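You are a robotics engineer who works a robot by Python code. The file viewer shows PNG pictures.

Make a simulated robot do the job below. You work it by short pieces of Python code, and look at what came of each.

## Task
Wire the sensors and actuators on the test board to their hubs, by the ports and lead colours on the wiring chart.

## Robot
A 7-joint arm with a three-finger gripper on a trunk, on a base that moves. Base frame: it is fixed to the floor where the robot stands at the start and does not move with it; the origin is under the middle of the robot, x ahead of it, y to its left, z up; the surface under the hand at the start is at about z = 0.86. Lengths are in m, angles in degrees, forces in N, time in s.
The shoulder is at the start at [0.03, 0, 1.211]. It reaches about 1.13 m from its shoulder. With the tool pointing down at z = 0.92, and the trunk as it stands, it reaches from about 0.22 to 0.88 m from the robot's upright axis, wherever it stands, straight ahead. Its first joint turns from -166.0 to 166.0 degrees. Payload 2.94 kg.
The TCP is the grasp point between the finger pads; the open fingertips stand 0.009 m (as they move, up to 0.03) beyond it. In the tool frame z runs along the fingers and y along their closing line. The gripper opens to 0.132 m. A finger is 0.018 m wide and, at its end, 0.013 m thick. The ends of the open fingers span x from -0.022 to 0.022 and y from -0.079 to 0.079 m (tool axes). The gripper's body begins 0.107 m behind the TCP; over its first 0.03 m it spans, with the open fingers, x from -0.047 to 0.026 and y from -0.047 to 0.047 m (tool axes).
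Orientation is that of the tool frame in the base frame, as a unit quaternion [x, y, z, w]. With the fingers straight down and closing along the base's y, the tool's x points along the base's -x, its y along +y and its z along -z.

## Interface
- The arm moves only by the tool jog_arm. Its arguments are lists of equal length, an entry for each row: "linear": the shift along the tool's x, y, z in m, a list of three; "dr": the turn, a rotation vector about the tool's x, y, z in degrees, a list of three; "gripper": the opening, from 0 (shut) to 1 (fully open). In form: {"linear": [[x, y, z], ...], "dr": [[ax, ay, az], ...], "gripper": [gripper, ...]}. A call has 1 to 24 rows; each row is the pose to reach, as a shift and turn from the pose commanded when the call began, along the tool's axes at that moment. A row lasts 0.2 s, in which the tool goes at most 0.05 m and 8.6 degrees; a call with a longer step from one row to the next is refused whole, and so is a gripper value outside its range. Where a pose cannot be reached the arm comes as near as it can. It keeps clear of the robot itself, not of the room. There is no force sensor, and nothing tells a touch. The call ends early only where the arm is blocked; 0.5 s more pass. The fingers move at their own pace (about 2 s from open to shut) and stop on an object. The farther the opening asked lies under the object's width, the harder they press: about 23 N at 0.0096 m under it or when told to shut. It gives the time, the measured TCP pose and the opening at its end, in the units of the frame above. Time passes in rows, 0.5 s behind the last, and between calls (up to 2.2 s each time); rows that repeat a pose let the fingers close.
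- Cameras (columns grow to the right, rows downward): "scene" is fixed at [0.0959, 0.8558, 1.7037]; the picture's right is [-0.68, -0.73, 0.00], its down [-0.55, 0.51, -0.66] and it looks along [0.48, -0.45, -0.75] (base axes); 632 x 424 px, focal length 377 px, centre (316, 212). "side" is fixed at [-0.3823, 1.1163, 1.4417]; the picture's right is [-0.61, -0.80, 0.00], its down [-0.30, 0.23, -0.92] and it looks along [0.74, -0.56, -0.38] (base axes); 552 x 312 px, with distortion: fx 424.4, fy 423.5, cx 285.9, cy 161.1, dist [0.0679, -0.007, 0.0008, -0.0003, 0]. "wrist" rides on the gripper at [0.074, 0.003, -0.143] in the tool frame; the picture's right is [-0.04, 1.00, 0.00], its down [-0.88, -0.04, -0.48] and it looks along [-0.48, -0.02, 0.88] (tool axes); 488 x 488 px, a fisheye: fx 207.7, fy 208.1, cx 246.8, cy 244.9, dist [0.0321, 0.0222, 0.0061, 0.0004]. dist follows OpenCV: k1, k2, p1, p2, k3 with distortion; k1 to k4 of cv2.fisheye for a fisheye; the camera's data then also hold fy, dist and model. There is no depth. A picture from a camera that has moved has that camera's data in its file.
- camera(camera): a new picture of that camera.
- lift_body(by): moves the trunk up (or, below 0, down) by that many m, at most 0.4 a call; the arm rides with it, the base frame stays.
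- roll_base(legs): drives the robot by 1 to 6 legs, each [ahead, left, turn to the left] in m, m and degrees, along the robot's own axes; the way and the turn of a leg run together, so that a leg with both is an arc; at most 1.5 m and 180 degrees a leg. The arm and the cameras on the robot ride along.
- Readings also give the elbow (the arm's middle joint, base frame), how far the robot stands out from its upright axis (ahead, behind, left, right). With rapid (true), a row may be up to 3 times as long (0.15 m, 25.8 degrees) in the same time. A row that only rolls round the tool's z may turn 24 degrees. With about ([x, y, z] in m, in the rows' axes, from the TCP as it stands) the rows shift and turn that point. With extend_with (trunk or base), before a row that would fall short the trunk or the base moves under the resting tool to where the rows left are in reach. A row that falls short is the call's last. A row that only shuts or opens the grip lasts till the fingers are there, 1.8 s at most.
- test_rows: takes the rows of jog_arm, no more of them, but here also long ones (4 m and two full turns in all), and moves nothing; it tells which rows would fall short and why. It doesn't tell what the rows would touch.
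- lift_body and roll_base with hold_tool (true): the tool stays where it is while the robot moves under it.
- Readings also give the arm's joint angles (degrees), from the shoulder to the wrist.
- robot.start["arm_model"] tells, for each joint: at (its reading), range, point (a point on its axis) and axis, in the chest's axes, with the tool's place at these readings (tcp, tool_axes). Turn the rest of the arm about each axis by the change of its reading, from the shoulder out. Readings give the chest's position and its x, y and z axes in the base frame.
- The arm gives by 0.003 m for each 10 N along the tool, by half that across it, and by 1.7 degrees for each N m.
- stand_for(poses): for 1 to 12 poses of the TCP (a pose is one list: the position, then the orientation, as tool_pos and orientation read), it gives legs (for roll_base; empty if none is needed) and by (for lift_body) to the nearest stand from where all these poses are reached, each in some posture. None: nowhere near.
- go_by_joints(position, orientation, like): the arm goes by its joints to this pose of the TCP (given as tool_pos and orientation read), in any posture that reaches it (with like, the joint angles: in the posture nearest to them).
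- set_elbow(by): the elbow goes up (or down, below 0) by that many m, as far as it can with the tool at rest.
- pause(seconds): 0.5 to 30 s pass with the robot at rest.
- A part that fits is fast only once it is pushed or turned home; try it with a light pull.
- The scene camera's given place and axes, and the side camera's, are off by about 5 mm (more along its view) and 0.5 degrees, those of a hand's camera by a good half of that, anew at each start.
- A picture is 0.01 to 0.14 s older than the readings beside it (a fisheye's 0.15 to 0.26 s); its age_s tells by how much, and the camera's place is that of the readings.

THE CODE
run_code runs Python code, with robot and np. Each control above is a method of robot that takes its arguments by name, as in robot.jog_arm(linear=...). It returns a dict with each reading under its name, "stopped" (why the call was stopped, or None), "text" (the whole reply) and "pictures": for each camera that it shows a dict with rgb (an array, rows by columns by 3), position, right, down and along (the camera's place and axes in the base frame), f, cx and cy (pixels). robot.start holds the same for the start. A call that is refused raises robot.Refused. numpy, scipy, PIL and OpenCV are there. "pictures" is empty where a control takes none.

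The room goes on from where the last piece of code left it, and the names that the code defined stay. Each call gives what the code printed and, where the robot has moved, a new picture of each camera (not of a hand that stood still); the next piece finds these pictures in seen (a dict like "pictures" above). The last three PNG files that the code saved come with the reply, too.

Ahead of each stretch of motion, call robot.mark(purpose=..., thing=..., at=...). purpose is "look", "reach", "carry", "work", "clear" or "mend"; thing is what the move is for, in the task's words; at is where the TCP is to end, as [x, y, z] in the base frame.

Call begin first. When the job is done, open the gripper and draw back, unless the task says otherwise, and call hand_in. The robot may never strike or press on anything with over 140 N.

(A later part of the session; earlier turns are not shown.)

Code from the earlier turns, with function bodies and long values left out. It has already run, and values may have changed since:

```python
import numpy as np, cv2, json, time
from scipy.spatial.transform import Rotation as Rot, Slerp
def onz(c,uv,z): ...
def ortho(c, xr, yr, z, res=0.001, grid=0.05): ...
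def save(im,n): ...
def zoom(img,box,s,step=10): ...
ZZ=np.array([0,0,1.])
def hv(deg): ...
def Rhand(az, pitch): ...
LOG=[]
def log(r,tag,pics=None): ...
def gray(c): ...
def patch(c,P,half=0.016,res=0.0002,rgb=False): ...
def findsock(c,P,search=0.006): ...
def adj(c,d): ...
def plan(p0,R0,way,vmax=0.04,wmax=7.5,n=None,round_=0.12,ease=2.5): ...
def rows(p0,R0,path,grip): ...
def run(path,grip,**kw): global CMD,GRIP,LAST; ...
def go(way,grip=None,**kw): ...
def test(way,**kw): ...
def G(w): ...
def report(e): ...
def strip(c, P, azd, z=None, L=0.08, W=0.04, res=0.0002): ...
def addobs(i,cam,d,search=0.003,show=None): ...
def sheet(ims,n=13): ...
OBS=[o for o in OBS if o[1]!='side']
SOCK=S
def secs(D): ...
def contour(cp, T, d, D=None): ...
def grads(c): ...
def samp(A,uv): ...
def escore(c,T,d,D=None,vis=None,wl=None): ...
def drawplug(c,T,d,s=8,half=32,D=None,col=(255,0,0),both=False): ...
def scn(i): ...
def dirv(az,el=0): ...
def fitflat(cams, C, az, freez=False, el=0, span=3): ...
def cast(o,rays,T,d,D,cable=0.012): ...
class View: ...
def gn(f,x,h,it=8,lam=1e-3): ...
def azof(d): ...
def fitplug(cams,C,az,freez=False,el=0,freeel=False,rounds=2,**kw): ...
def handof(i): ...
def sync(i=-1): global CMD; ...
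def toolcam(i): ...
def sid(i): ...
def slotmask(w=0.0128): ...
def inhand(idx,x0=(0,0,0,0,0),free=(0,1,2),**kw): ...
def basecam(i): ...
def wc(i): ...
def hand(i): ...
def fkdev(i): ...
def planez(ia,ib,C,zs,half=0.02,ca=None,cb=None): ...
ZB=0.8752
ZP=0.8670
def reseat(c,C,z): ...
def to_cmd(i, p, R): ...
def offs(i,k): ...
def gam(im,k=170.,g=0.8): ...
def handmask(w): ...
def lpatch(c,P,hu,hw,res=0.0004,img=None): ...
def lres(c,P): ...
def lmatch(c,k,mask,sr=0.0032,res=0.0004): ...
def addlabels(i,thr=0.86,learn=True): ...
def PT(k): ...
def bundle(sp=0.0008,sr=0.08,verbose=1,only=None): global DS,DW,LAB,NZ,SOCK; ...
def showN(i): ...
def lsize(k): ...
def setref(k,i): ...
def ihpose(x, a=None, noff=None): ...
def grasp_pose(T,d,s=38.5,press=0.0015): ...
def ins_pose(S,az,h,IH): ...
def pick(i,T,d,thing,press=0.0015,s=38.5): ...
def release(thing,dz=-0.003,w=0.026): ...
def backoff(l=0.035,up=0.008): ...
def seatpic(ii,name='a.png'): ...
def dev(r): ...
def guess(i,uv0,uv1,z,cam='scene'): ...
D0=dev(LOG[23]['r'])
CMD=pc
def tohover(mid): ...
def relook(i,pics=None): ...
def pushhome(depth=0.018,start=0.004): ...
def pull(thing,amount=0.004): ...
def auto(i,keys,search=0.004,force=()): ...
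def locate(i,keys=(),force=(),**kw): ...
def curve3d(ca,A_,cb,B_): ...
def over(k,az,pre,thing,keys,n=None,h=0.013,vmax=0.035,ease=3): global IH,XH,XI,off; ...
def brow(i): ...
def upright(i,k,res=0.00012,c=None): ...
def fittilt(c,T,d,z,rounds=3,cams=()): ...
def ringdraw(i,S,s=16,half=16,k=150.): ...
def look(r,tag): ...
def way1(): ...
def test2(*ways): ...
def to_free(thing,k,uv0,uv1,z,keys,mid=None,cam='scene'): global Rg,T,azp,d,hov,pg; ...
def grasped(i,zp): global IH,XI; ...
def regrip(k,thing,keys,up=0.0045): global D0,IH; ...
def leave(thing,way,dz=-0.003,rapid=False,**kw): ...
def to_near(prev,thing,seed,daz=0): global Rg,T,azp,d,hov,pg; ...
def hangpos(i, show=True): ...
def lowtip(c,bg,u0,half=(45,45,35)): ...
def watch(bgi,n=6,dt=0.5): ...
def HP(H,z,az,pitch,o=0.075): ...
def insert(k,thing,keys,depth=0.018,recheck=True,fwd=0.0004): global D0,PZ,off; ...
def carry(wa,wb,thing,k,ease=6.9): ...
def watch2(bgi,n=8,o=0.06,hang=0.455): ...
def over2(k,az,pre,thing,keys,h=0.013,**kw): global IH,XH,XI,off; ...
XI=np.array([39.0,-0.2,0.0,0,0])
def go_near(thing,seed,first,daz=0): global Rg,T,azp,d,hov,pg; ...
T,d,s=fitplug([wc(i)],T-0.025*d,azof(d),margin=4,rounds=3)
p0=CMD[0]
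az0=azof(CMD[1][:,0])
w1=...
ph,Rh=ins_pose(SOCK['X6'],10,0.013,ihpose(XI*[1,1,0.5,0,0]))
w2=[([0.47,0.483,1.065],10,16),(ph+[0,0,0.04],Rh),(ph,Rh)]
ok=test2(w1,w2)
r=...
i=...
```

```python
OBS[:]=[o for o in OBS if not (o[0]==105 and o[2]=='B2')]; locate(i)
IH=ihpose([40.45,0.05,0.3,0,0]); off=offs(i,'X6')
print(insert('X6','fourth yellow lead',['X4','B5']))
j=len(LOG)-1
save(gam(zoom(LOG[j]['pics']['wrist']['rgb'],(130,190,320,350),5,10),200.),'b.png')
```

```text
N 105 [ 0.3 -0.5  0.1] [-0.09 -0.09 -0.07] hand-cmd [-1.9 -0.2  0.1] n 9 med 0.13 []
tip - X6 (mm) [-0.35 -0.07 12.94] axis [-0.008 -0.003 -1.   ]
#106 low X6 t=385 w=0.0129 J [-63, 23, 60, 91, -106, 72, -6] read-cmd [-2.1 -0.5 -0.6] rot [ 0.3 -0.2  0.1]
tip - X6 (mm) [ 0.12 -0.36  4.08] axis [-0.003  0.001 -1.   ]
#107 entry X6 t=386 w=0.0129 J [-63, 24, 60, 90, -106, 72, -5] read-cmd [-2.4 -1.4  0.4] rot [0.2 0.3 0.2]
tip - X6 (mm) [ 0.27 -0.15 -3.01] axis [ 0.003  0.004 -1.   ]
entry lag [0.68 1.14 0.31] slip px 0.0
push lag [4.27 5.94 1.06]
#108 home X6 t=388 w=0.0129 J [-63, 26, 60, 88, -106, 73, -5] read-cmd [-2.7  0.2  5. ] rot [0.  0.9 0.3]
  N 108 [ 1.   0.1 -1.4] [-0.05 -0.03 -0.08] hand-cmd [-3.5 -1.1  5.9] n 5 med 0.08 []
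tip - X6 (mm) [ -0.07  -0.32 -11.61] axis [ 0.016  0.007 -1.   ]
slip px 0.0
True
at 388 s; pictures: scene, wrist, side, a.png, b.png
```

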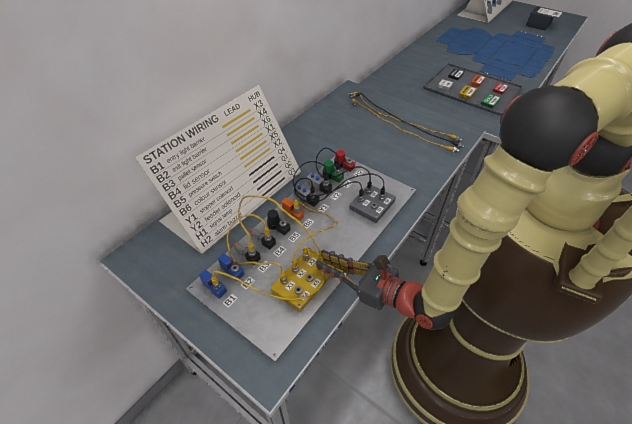

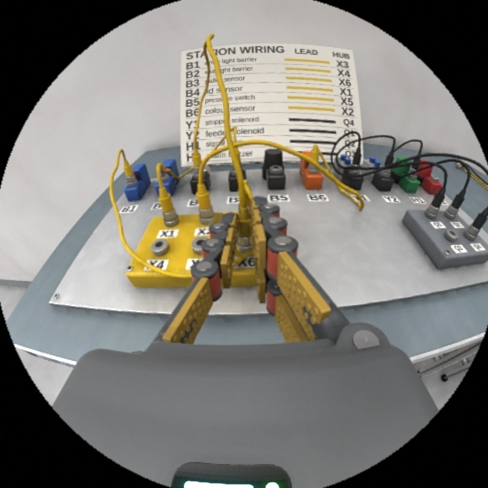

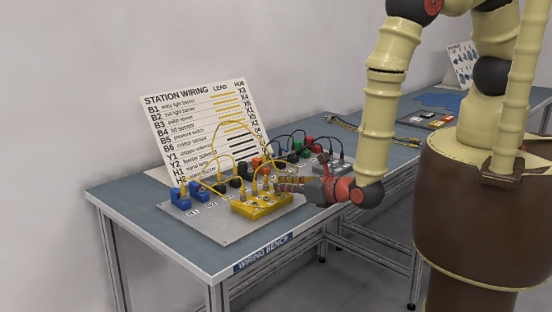

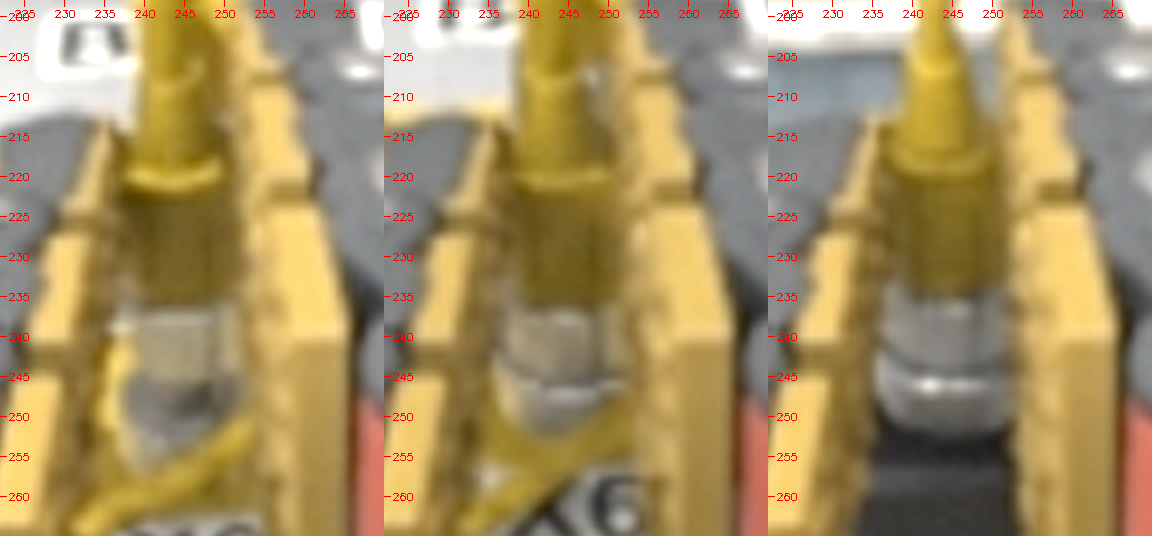

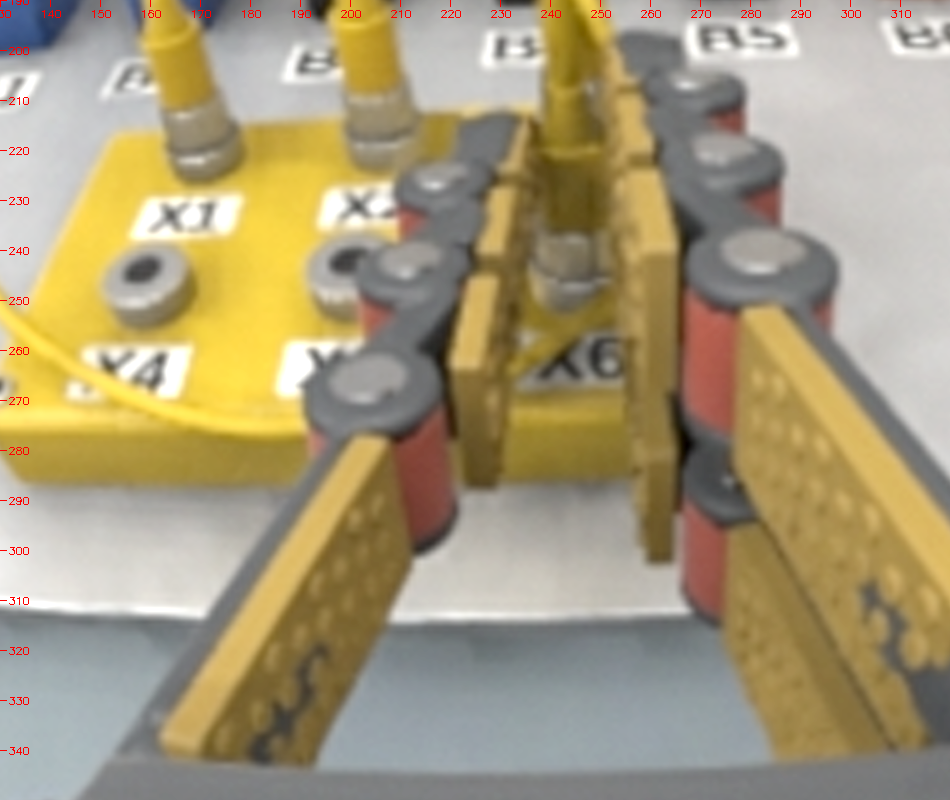

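```python
T5,d5=guess(108,(458,149.5),(444,146),ZP)
T5,d5,s=fitplug([wc(77),wc(76),scn(108)],T5-0.025*d5,azof(d5),margin=3,rounds=3); print(T5,azof(d5),s)
i=to_near('fourth yellow lead in X6','fifth yellow lead',(T5,d5))
TK,dK=guess(108,(463.5,145.5),(452,141.5),ZP)
TK,dK,s=fitplug([wc(95)],TK-0.025*dK,azof(dK),margin=3,rounds=3); print(TK,azof(dK),s)
n=np.cross(ZZ,d)
for s_ in (0.015,0.03,0.04,0.052): q=TK-s_*dK; print(s_,'s %.1f lat %.1f'%((T-q)@d*1e3,(q-T)@n*1e3))
save(ortho(wc(i),(0.48,0.68),(-0.32,-0.14),ZP,0.0003),'b.png')
```

```text
plug [ 0.5163 -0.2099  0.867 ] -160.5 5.1
[ 0.5193 -0.2053  0.867 ] -164.43076553124774 4.71230220449488
ik worst 0.0000 min [ -66.  -20.   31.   86. -106.   41.  -37.] max [ 43.  26.  60. 114.  -1.  72. 152.] step [ 7. 10. 10.  7. 18.  7. 17.]
pull lag [-2.78 -3.1  -0.45] hand rose 0.9 mm of 9.9
#109 hover near t=400 w=0.0274 J [43, 13, 47, 89, -14, 45, 152] read-cmd [-1.7 -0.9 -0.7] rot [-0.  -0.2  0. ]
no landmarks
[ 0.5155 -0.2076  0.867 ] -161.8 4.0
tilt -3.4 4.0
plug [ 0.5197 -0.2442  0.867 ] -166.6 5.8
[ 0.5166 -0.2397  0.867 ] -170.51886013617533 4.142244240709281
0.015 s 5.9 lat 33.1
0.03 s 20.7 lat 35.4
0.04 s 30.6 lat 36.9
0.052 s 42.5 lat 38.7
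at 400 s; pictures: scene, wrist, side, a.png, b.png
```

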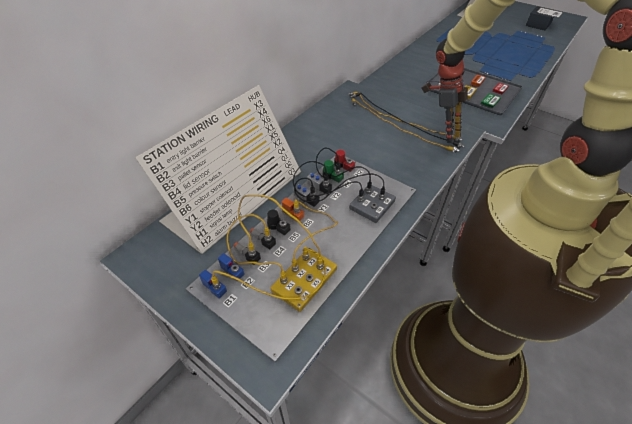

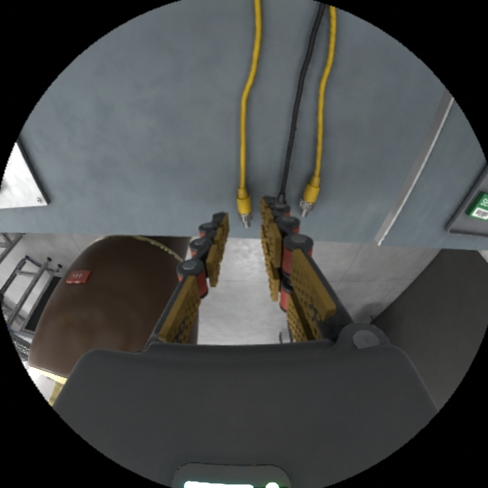

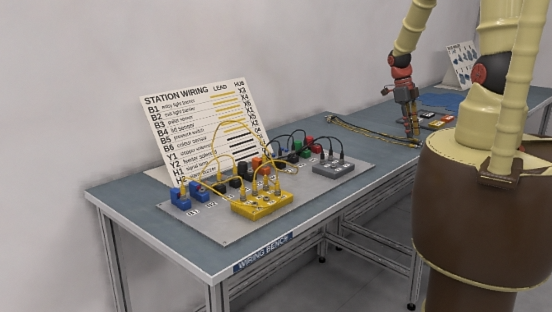

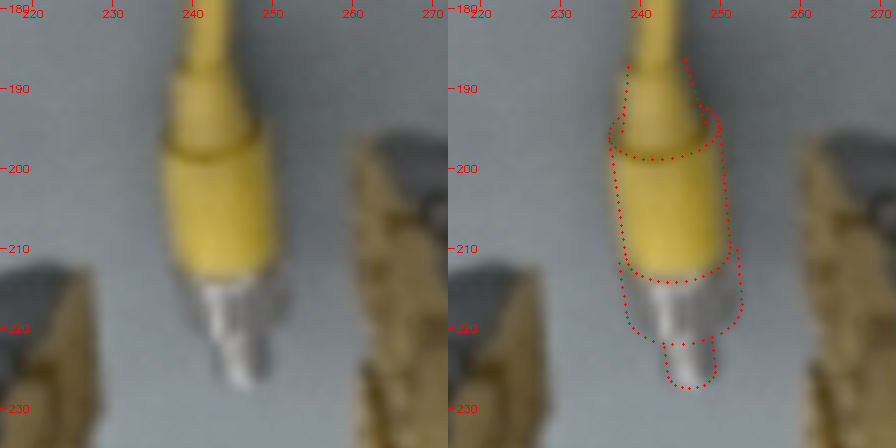

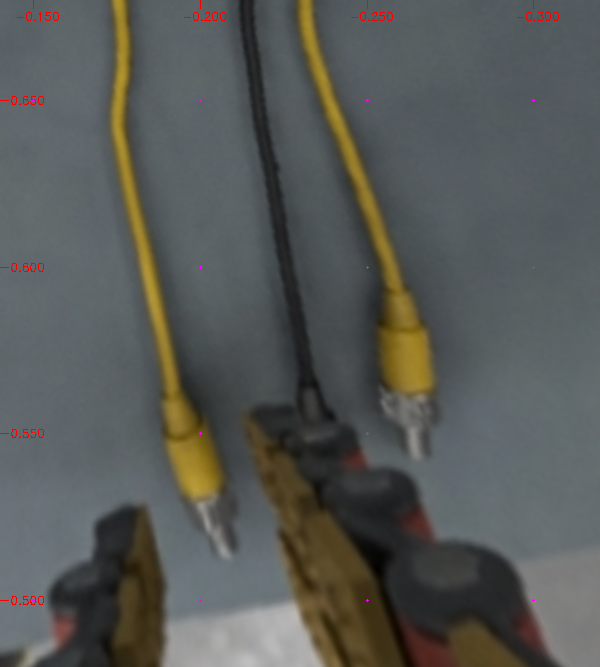

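```python
GRIP=G(0.0235)
r=pick(i,T,d,'fifth yellow lead, near plug',s=39.7,press=0.0008)
i=look(r,'closed'); print(grasped(i,ZP))
curve3d(scn(i),[(282,268),(275,263),(260,262),(245,263),(236,261),(231,255),(227,240),(230,226)],sid(i),[(242,184),(238,177),(228,178),(218,183),(210,187),(204,186),(199,180),(201,171),(208,162),(222,155)])
curve3d(scn(i),[(215,272),(225,274),(240,282),(255,292),(270,298),(285,301),(300,299)],sid(i),[(182,181),(186,177),(196,180),(208,188),(220,197),(232,204),(245,207),(260,207)])
save(gam(zoom(LOG[i]['pics']['scene']['rgb'],(185,180,345,330),6,10),230.),'b.png')
save(gam(zoom(LOG[i]['pics']['side']['rgb'],(160,110,320,230),6,10),230.),'c.png')
```

```text
#110 closed t=402 w=0.0124 J [43, 16, 49, 87, -16, 41, 152] read-cmd [-0.3 -1.2 -0.2] rot [ 0.  -0.5 -0.2]
in hand [40.89  0.1  -1.44  0.    0.  ] 5.3 low corner z 0.8580 tip z-plane 0.1 mm
True
(282, 268) []
(275, 263) [[0.527, 0.59, 0.968]]
(260, 262) [[0.564, 0.608, 0.951]]
(245, 263) [[0.608, 0.626, 0.917], [0.535, 0.66, 1.031]]
(236, 261) [[0.63, 0.638, 0.915], [0.574, 0.662, 0.999]]
(231, 255) [[0.654, 0.637, 0.915], [0.62, 0.651, 0.963]]
(227, 240) [[0.721, 0.609, 0.889], [0.7, 0.618, 0.916]]
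(230, 226) [[0.722, 0.59, 0.931]]
(215, 272) [[0.601, 0.706, 0.969]]
(225, 274) [[0.578, 0.694, 0.974]]
(240, 282) [[0.545, 0.678, 0.962]]
(255, 292) [[0.51, 0.665, 0.947]]
(270, 298) [[0.485, 0.644, 0.926]]
(285, 301) [[0.46, 0.62, 0.916]]
(300, 299) [[0.443, 0.59, 0.911]]
at 402 s; pictures: scene, wrist, side, g.png, b.png, c.png
```

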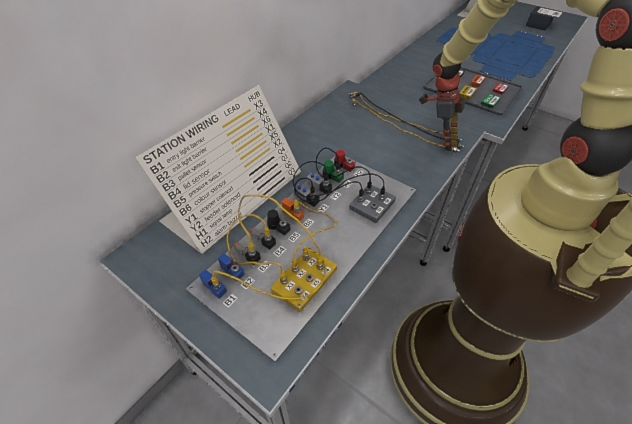

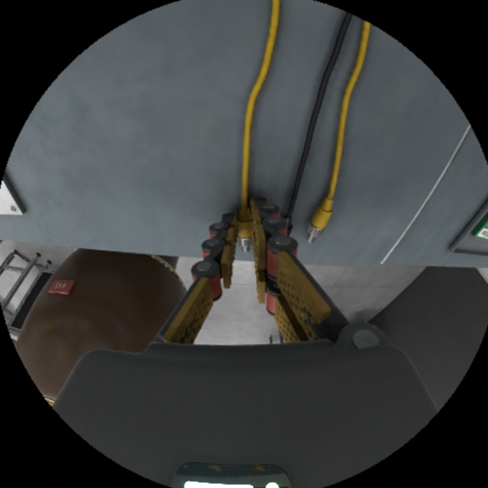

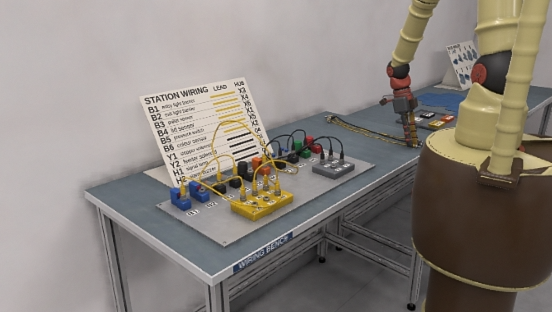

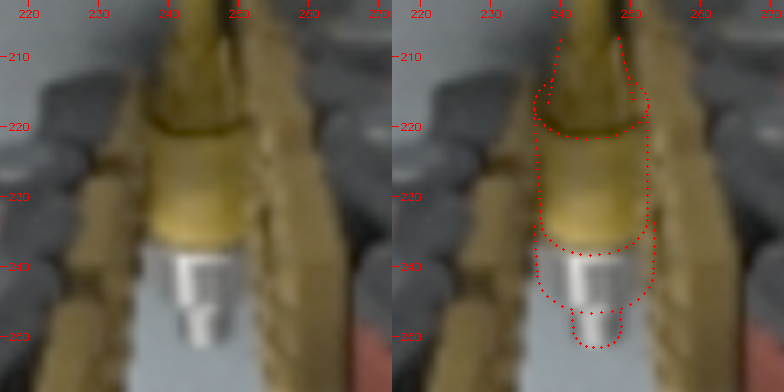

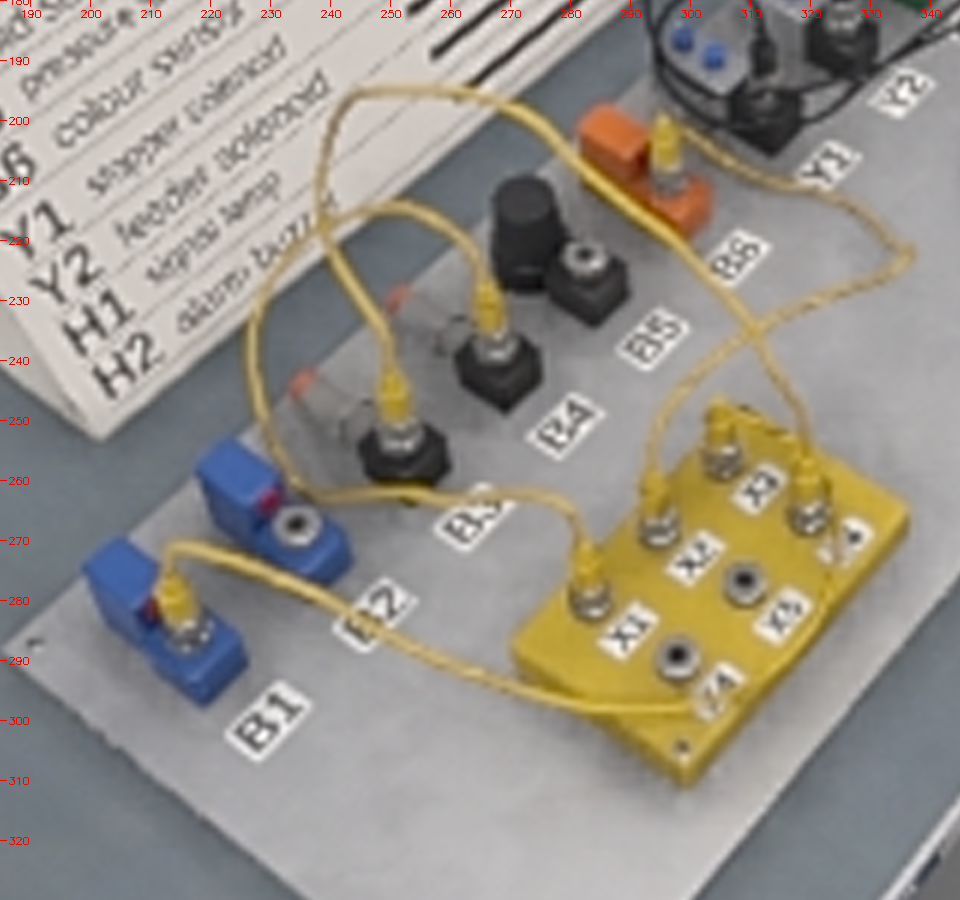

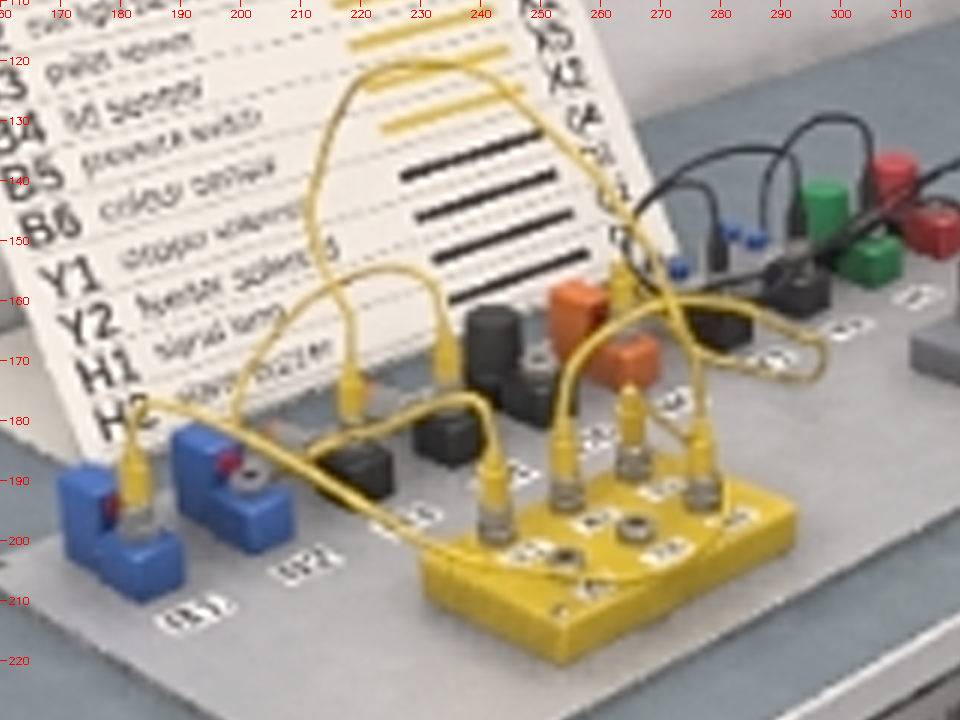

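```python
p0=CMD[0]; az0=azof(CMD[1][:,0]); print(p0,az0)
wa=[(p0+[0.003,0.003,0.05],az0+2,106),([0.60,-0.16,1.10],az0+14,102),([0.655,-0.145,1.27],55,96),HP([0.70,-0.075],1.40,98,94),HP([0.65,-0.02],1.50,145,98)]
wb=[HP([0.57,0.12],1.51,200,100,0.07),HP([0.47,0.32],1.505,255,85,0.07),HP([0.41,0.52],1.47,310,58,0.075),HP([0.427,0.678],1.385,348,40,0.08)]
q=plan(wa[-1][0],Rhand(*wa[-1][1:]),wb,n=24,vmax=0.045,wmax=8.2,ease=6.9,tail=0)
print('wrist-cam',np.linalg.norm(np.array([a[0]-a[1][:,2]*0.29 for a in q])-[0.096,0.856,1.70],axis=1).round(2))
if test2(wa,wb):
    robot.mark(purpose='carry',thing='fifth yellow lead to B2',at=(SOCK['B2']+[-0.025,0.0,0.05]).tolist())
    r=go(wa,0.0,n=24,ease=2.5,tail=0,vmax=0.045,wmax=8.2)
    i=look(r,'lifted')
    save(zoom(LOG[i]['pics']['scene']['rgb'],(300,0,500,200),4),'a.png')
```

```text
[ 0.5554 -0.1941  0.8932] 18.19006957723991
wrist-cam [1.07 1.06 1.04 1.02 0.99 0.96 0.92 0.87 0.82 0.76 0.69 0.63 0.55 0.48 0.4  0.32 0.25 0.2  0.17 0.16 0.16 0.17 0.17 0.18]
ik worst 0.0000 min [-71.  -6.   8.  49. -49.  42. -77.] max [ 43.  30.  49.  91.   0. 115. 152.] step [ 9.  6.  5.  6.  7.  8. 15.]
#111 lifted t=407 w=0.0124 J [28, 6, 11, 62, -4, 93, 27] read-cmd [ 0.7 -0.4  0.5] rot [0.3 0.1 0.3]
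at 408 s; pictures: scene, wrist, side, a.png
```

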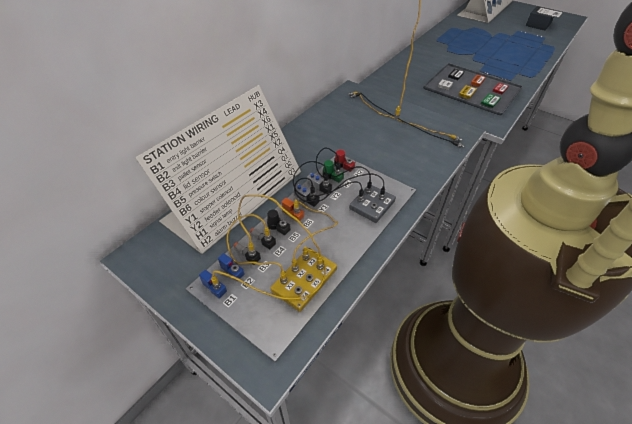

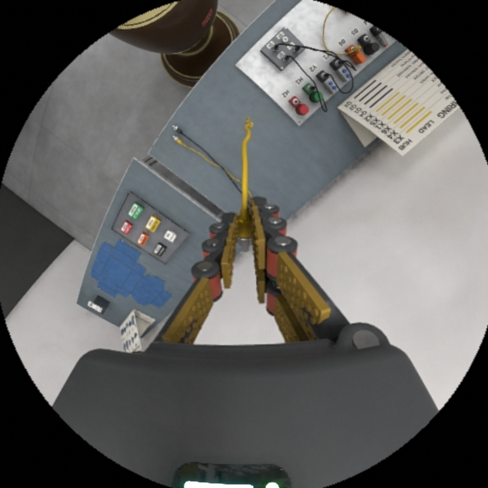

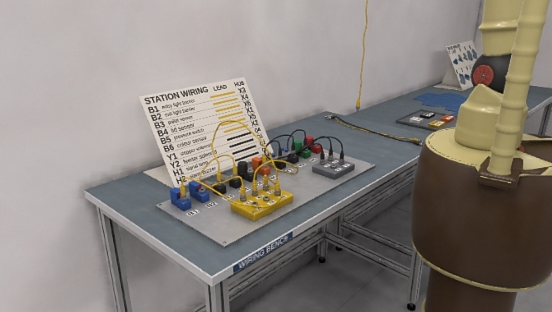

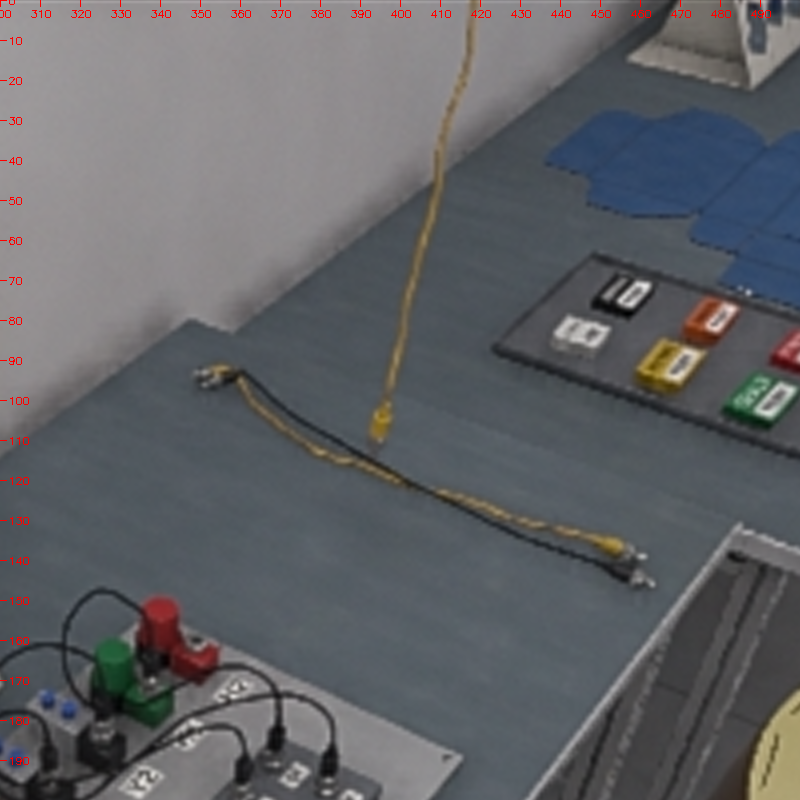

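```python
r=run(plan(*CMD,wb,n=24,vmax=0.045,wmax=8.2,ease=6.9,tail=0),0.0,rapid=True); i=look(r,'hanging'); hangpos(i)
print(CMD[0]); Pw=watch2(110,6,o=0.08,hang=0.445)
```

```text
#112 hanging t=416 w=0.0124 J [-71, 28, 12, 57, -48, 95, -77] read-cmd [-0.7  0.7 -0.2] rot [-0.2 -0.2 -0.2]
expected tip [0.4221 0.679  0.925 ]
[0.3487 0.6946 1.385 ]
None [274.5 327. ] [226. 208.] [0.4117 0.688  0.9551] [0.4174 0.6834 0.94  ]
None [269.7 317. ] [226.2 205. ] [0.4378 0.6768 0.948 ] [0.4424 0.6766 0.94  ]
None [272.5 314. ] [231.2 205. ] [0.4403 0.6644 0.9427] [0.4437 0.6677 0.94  ]
None [281.6 323. ] [234.9 211. ] [0.4146 0.6653 0.9378] [0.4141 0.6666 0.94  ]
None [281. 326.] [232. 210.] [0.4074 0.6747 0.9471] [0.4098 0.6719 0.94  ]
None [276.4 323. ] [229.5 208. ] [0.4181 0.6767 0.9484] [0.4217 0.6747 0.94  ]
mid [0.4268 0.675  0.94  ] amp [0.017  0.0084 0.    ]
at 418 s; pictures: scene, wrist, side, h.png
```

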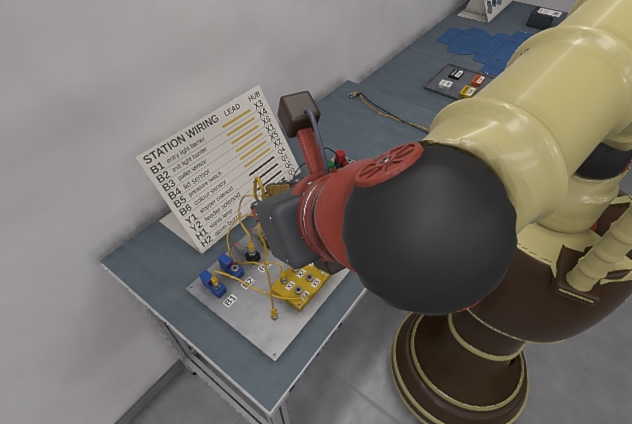

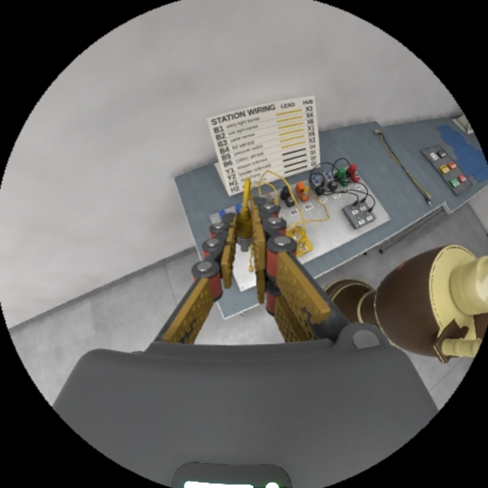

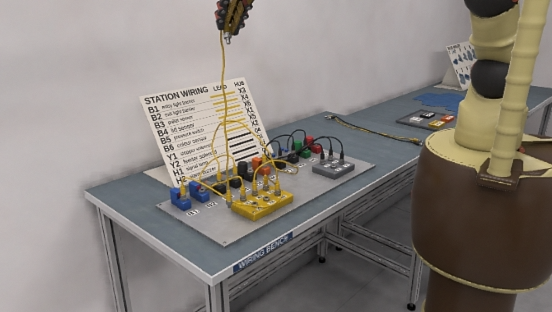

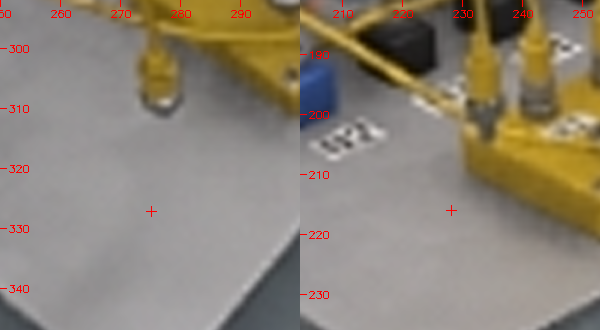

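```python
wl=[(np.array([0.351,0.699,1.305]),-9,40),HP([0.505,0.675],1.29,-2,36),HP([0.61,0.664],1.22,2,28),HP([0.678,0.654],1.11,1,19)]
i=over2('B2',0,lambda ph,Rh:wl+[(ph+[0,0,0.05],Rh)],'fifth yellow lead',['B5','X4','X5'],n=24,vmax=0.035,ease=2.5)
if i:
    save(gam(zoom(LOG[i]['pics']['wrist']['rgb'],(170,140,330,330),5,10),200.),'b.png')
    save(gam(zoom(LOG[i]['pics']['side']['rgb'],(140,130,320,260),5,10),230.),'c.png')
```

```text
ik worst 0.0000 min [-70.  20.  12.  57. -96.  62. -76.] max [-52.  47.  38.  76. -49.  94. -34.] step [ 5.  8.  4.  9. 11. 12. 10.]
#113 over B2 t=424 w=0.0124 J [-53, 46, 38, 64, -96, 67, -34] read-cmd [-1.8  0.5 -0.9] rot [ 0.  -0.5 -0.1]
  N 113 [0.4 0.7 0.4] [-0.05 -0.1   0.01] hand-cmd [-1.9 -0.1 -1.6] n 6 med 0.09 []
in hand now [41.54  0.44 -4.26  0.    0.  ] 5.4 at grip [40.89  0.1  -1.44  0.    0.  ]
tip - B2 (mm) [-0.46  2.03 10.63] axis [-0.008  0.059 -0.998]
at 425 s; pictures: scene, wrist, side, a.png, b.png, c.png
```

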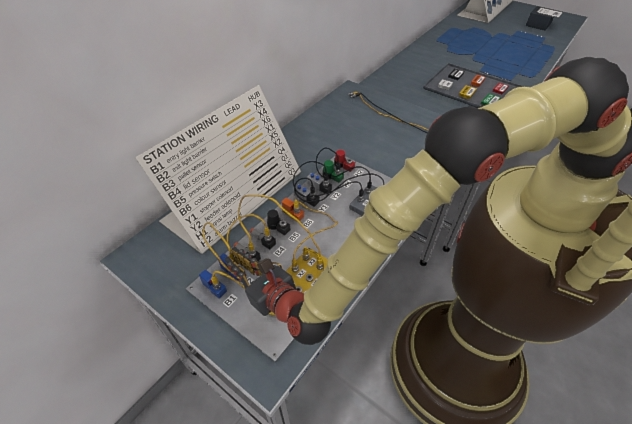

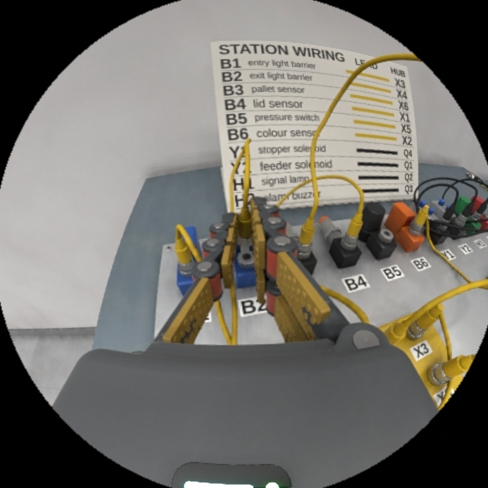

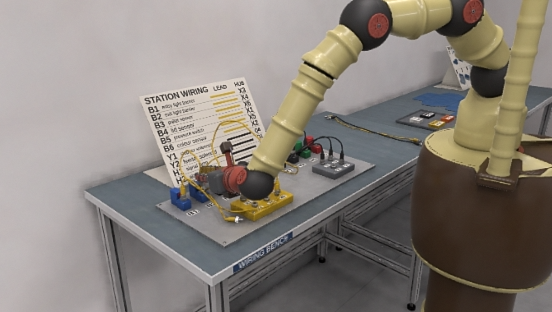

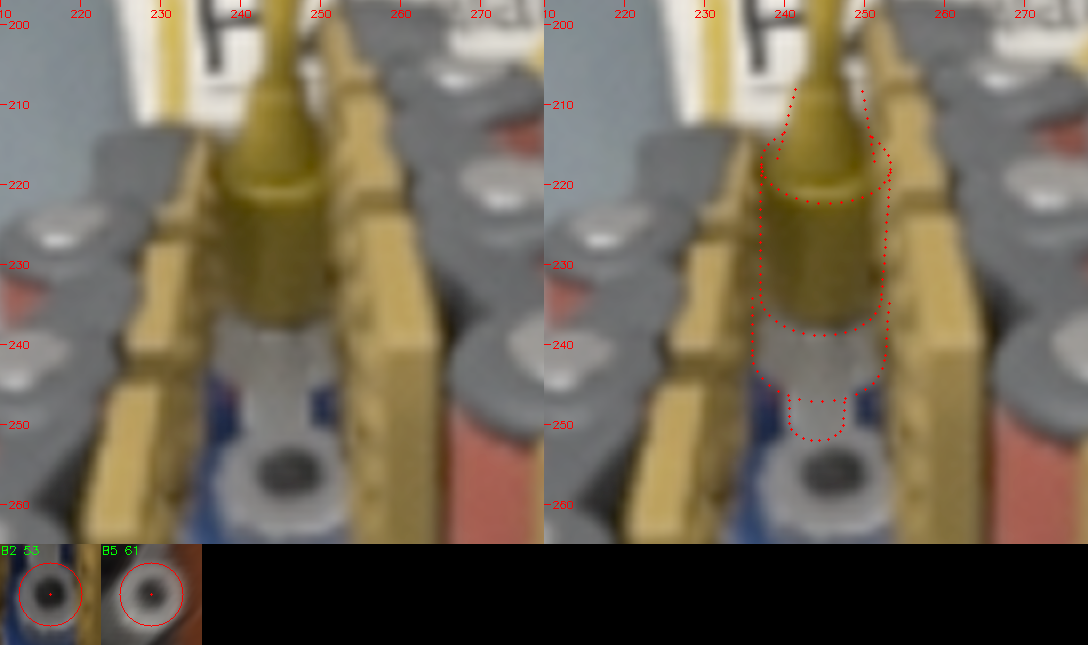

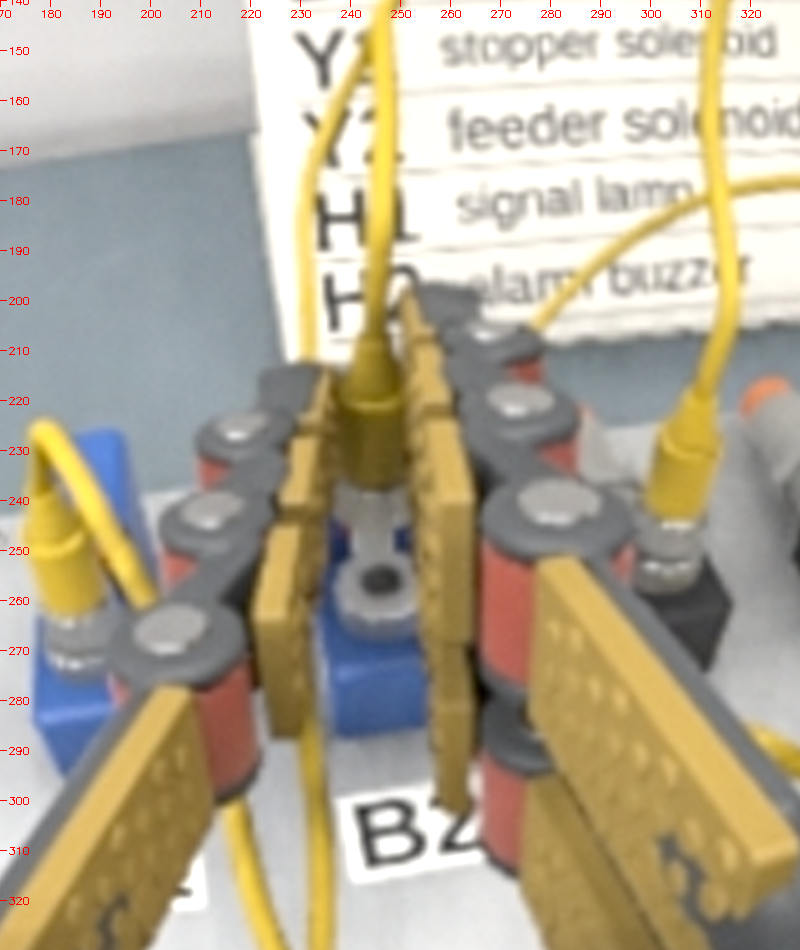

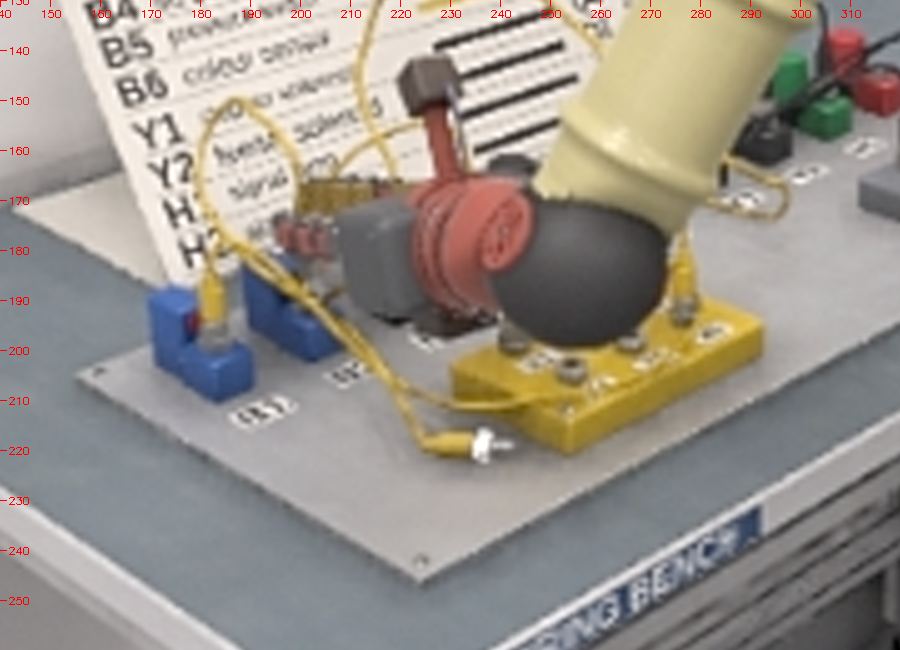

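```python
def insert(k,thing,keys,depth=0.018,recheck=True,fwd=0.0004,level=0.0):
    global PZ,D0,off
    ih=len(LOG)-1; R=CMD[1]; p=CMD[0]
    if level:
        v=hand(ih)[1]@IH[1]; ax=np.cross(v,-ZZ); Rn=Rot.from_rotvec(ax*level).as_matrix()@R; p=p+R@IH[0]-Rn@IH[0]; R=Rn; print('levelled by',np.degrees(ax*level).round(1))
    h=R[:,2]*[1,1,0]; h/=np.linalg.norm(h); PZ=p-off+h*fwd
    robot.mark(purpose='work',thing=thing+' into '+k,at=(PZ-[0,0,0.0115]).tolist())
    if recheck:
        r=run([(PZ+[0,0,z],R) for z in (max(off[2]-0.005,0.006),0.0045,0.004)],0.0)
        i=look(r,'low '+k); locate(i,keys,verbose=False); off=offs(i,k); PZ=(PZ+CMD[0]-off+h*fwd)/2
        if np.linalg.norm(off[:2])>0.003: print('LARGE OFFSET'); save(ringdraw(i,SOCK[k]),'a.png'); return False
    D0=dev(LAST)
    r=run([(PZ+[0,0,z],R) for z in (0.002,0.0,-0.0025,-0.0045)],0.0)
    d1=dev(r)-D0; i=look(r,'entry '+k); locate(i,keys,verbose=False); o=offs(i,k); sl=brow(i)-brow(ih)
    print('entry lag',d1.round(2),'slip px %.1f'%sl)
    if o[2]>-0.0017 or abs(sl)>1.3 or d1[2]>0.55 or r.get('bad'):
        print('NOT ENTERED?'); save(ringdraw(i,SOCK[k]),'a.png'); return False
    r=pushhome(depth,0.0045); j=look(r,'home '+k); locate(j,keys); o=offs(j,k); print('slip px %.1f'%(brow(j)-brow(ih))); seatpic([i,j,52]); return True
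IH=ihpose([41.2,0.25,-3.6,0,0]); off=offs(i,'B2')
save(drawplug(toolcam(i),*IH,10,28,both=True),'b.png')
print(insert('B2','fifth yellow lead',['B5'],level=0.8))
j=len(LOG)-1
save(gam(zoom(LOG[j]['pics']['side']['rgb'],(170,170,290,260),7,10),230.),'c.png')
```

```text
tip - B2 (mm) [-0.46  1.82 10.95] axis [-0.008  0.047 -0.999]
levelled by [-2.2 -0.4  0. ]
#114 low B2 t=425 w=0.0124 J [-54, 47, 38, 63, -96, 68, -35] read-cmd [-2.4 -0.2  0.4] rot [ 0.2 -0.1 -0.1]
tip - B2 (mm) [ 0.38 -0.59  5.17] axis [ 0.004  0.011 -1.   ]
#115 entry B2 t=427 w=0.0124 J [-54, 49, 38, 62, -96, 68, -35] read-cmd [-3.  -0.7  0.2] rot [ 0.   0.1 -0. ]
tip - B2 (mm) [ 0.5  -0.95 -2.92] axis [ 0.01  0.01 -1.  ]
entry lag [-0.45 -1.61  0.15] slip px -1.0
push lag [3.12 3.49 0.78]
#116 home B2 t=428 w=0.0124 J [-54, 50, 38, 61, -96, 69, -35] read-cmd [-3.  -0.3  4.9] rot [-0.1  0.8  0. ]
  N 116 [-0.2  0.2  0.7] [-0.09 -0.08 -0.06] hand-cmd [-2.4 -0.4  4.5] n 4 med 0.14 []
tip - B2 (mm) [  0.96   0.02 -11.9 ] axis [ 0.022  0.011 -1.   ]
slip px -0.3
True
at 429 s; pictures: scene, wrist, side, b.png, a.png, c.png
```

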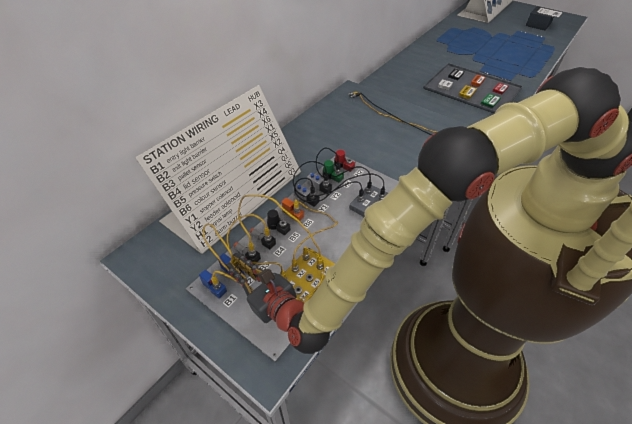

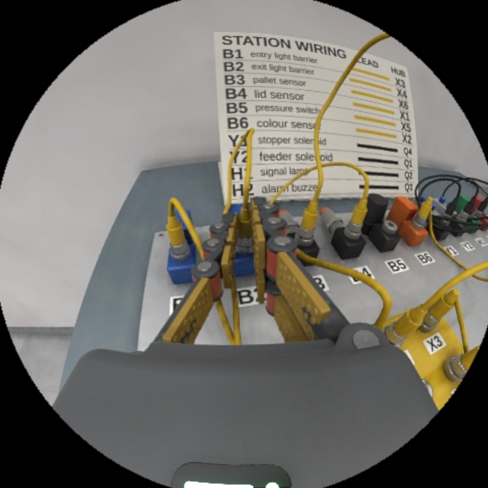

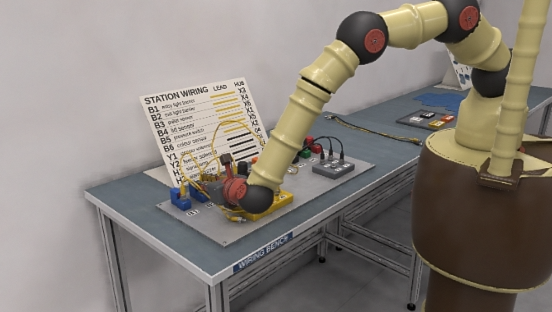

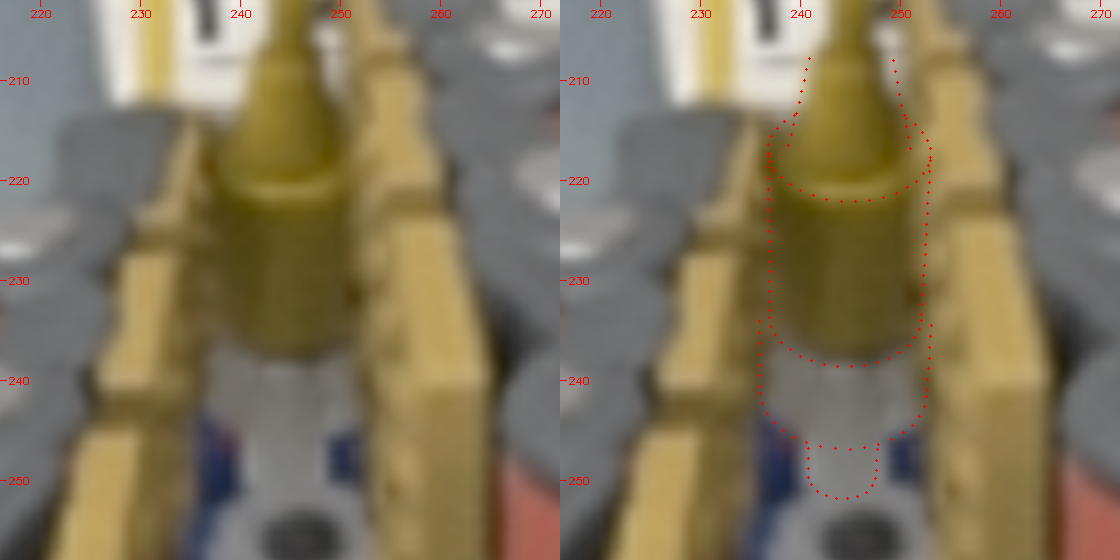

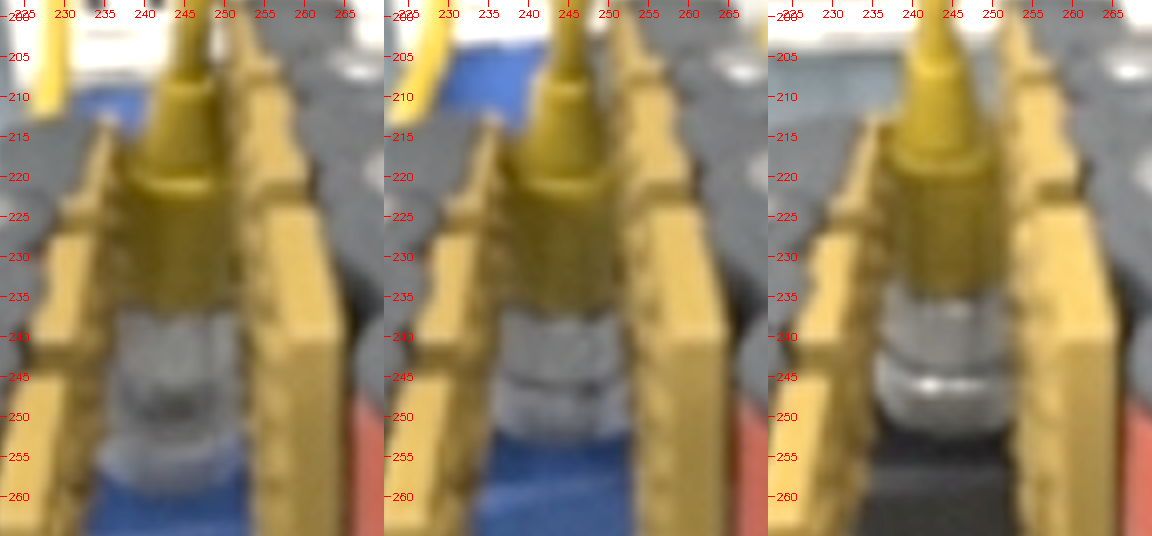

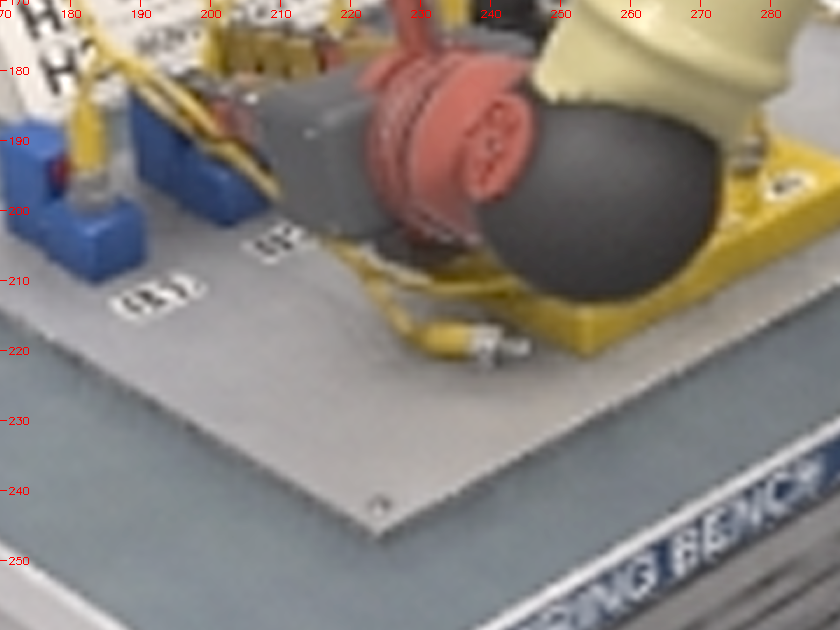

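```python
a,b=onz(sid(116),np.array([[245.5,219.5],[228,218.3]]),ZB); print(a,b,azof(a-b),np.linalg.norm(a-b))
print([j['range'] for j in robot.start['arm_model']['joints']] if 'joints' in robot.start['arm_model'] else robot.start['arm_model'])
T,d=a,hv(azof(a-b))
for az in (25,35,45,55):
    pg,Rg=grasp_pose(T-0.036*d+0.036*hv(az+180),hv(az+180)); hov=pg+[0,0,0.065]
    way=[backoff(0.035,0.012),(CMD[0]-hv(0)*0.075+[0,0,0.12],8,42),(hov+[0.01,0,0.05],az-5,95),(hov,Rg),(pg,Rg)]
    print(az,test2(way))
```

```text
[0.4568 0.6099 0.8752] [0.4902 0.6431 0.8752] -135.19594587612434 0.04709983420933792
{'at': [18.09, 0.19, 23.96, 107.69, 0.05, 48.02, -18.13], 'range': [[-164.0, 164.0], [-84.0, 118.0], [-26.0, 95.0], [2.0, 147.0], [-164.0, 164.0], [-115.0, 115.0], [-172.0, 172.0]], 'point': [[0.0264, 0.0, -0.1768], [0.0258, 0.0, 0.0012], [0.0258, -0.0002, 0.2248], [0.1481, -0.0404, 0.4122], [0.2682, -0.0796, 0.3555], [0.4677, -0.1445, 0.1689], [0.4681, -0.1445, 0.0989]], 'axis': [[0.0034, 0.0, -1.0], [0.3105, 0.9506, 0.0011], [0.3105, 0.9506, 0.0011], [0.3105, 0.9506, 0.0011], [0.7104, -0.2313, -0.6647], [0.3111, 0.9504, 0.0018], [0.0059, 0.0, -1.0]], 'slides': [False, False, False, False, False, False, False], 'tcp': [0.4692, -0.1445, -0.0991], 'tool_axes': [[-1.0, 0.0, -0.0059], [0.0, 1.0, 0.0], [0.0059, 0.0, -1.0]]}
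ik worst 0.0000 min [ -56.   27.   14.   60.  -95.   38. -153.] max [-38.  56.  38.  82.  10.  68. -35.] step [ 4. 11.  7.  9. 26. 14. 29.]
25 True
ik worst 0.0000 min [ -56.   27.   13.   60.  -95.   36. -160.] max [-39.  57.  38.  83.   7.  68. -35.] step [ 4. 11.  6.  9. 24. 13. 29.]
35 True
ik worst 0.0000 min [ -56.   27.   12.   59.  -95.   35. -168.] max [-40.  58.  38.  84.   4.  68. -35.] step [ 4. 11.  6. 10. 23. 14. 31.]
45 True
ik worst 0.0094 min [ -56.   27.   12.    2.  -95.   34. -172.] max [-40.  51.  63.  85.   1.  88. -35.] step [ 3. 11. 51. 68. 23. 28. 32.]
55 False
at 429 s; pictures: none, as the robot has not moved
```

```python
p=CMD[0]
way=[backoff(0.035,0.012),(p-hv(0)*0.075+[0,0.003,0.12],5,42),([0.475,0.66,1.055],15,92),([0.47,0.66,1.0],20,104)]
ok=test2(way); print(len(plan(*CMD,way,vmax=0.035,ease=2,tail=3)))
if ok and pull('fifth yellow lead in B2'):
    r=leave('fifth yellow lead in B2',way,vmax=0.035,ease=2,tail=3)
    i=look(r,'above free'); locate(i,['X4','X5'])
    save(gam(zoom(LOG[i]['pics']['wrist']['rgb'],(160,60,360,260),5,10),230.),'a.png')
    save(gam(zoom(LOG[i]['pics']['scene']['rgb'],(185,220,335,360),6,10),230.),'b.png')
    save(gam(zoom(LOG[i]['pics']['side']['rgb'],(160,140,300,255),7,10),230.),'c.png')
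```

```text
ik worst 0.0000 min [ -56.   28.   14.   61.  -95.   42. -145.] max [-40.  51.  38.  79.  10.  68. -35.] step [ 3. 10.  6.  8. 23. 12. 25.]
17
pull lag [-3.77 -4.11 -0.04] hand rose 0.4 mm of 8.0
#117 above free t=434 w=0.0278 J [-40, 47, 12, 65, 10, 67, -145] read-cmd [-1.8 -0.5 -1.2] rot [-0.  -0.1  0.1]
  N 117 [ 0.3  0.7 -0.3] [ 0.02  0.04 -0.01] hand-cmd [-2.  -0.8 -0.5] n 10 med 0.07 []
at 434 s; pictures: scene, wrist, side, a.png, b.png, c.png
```

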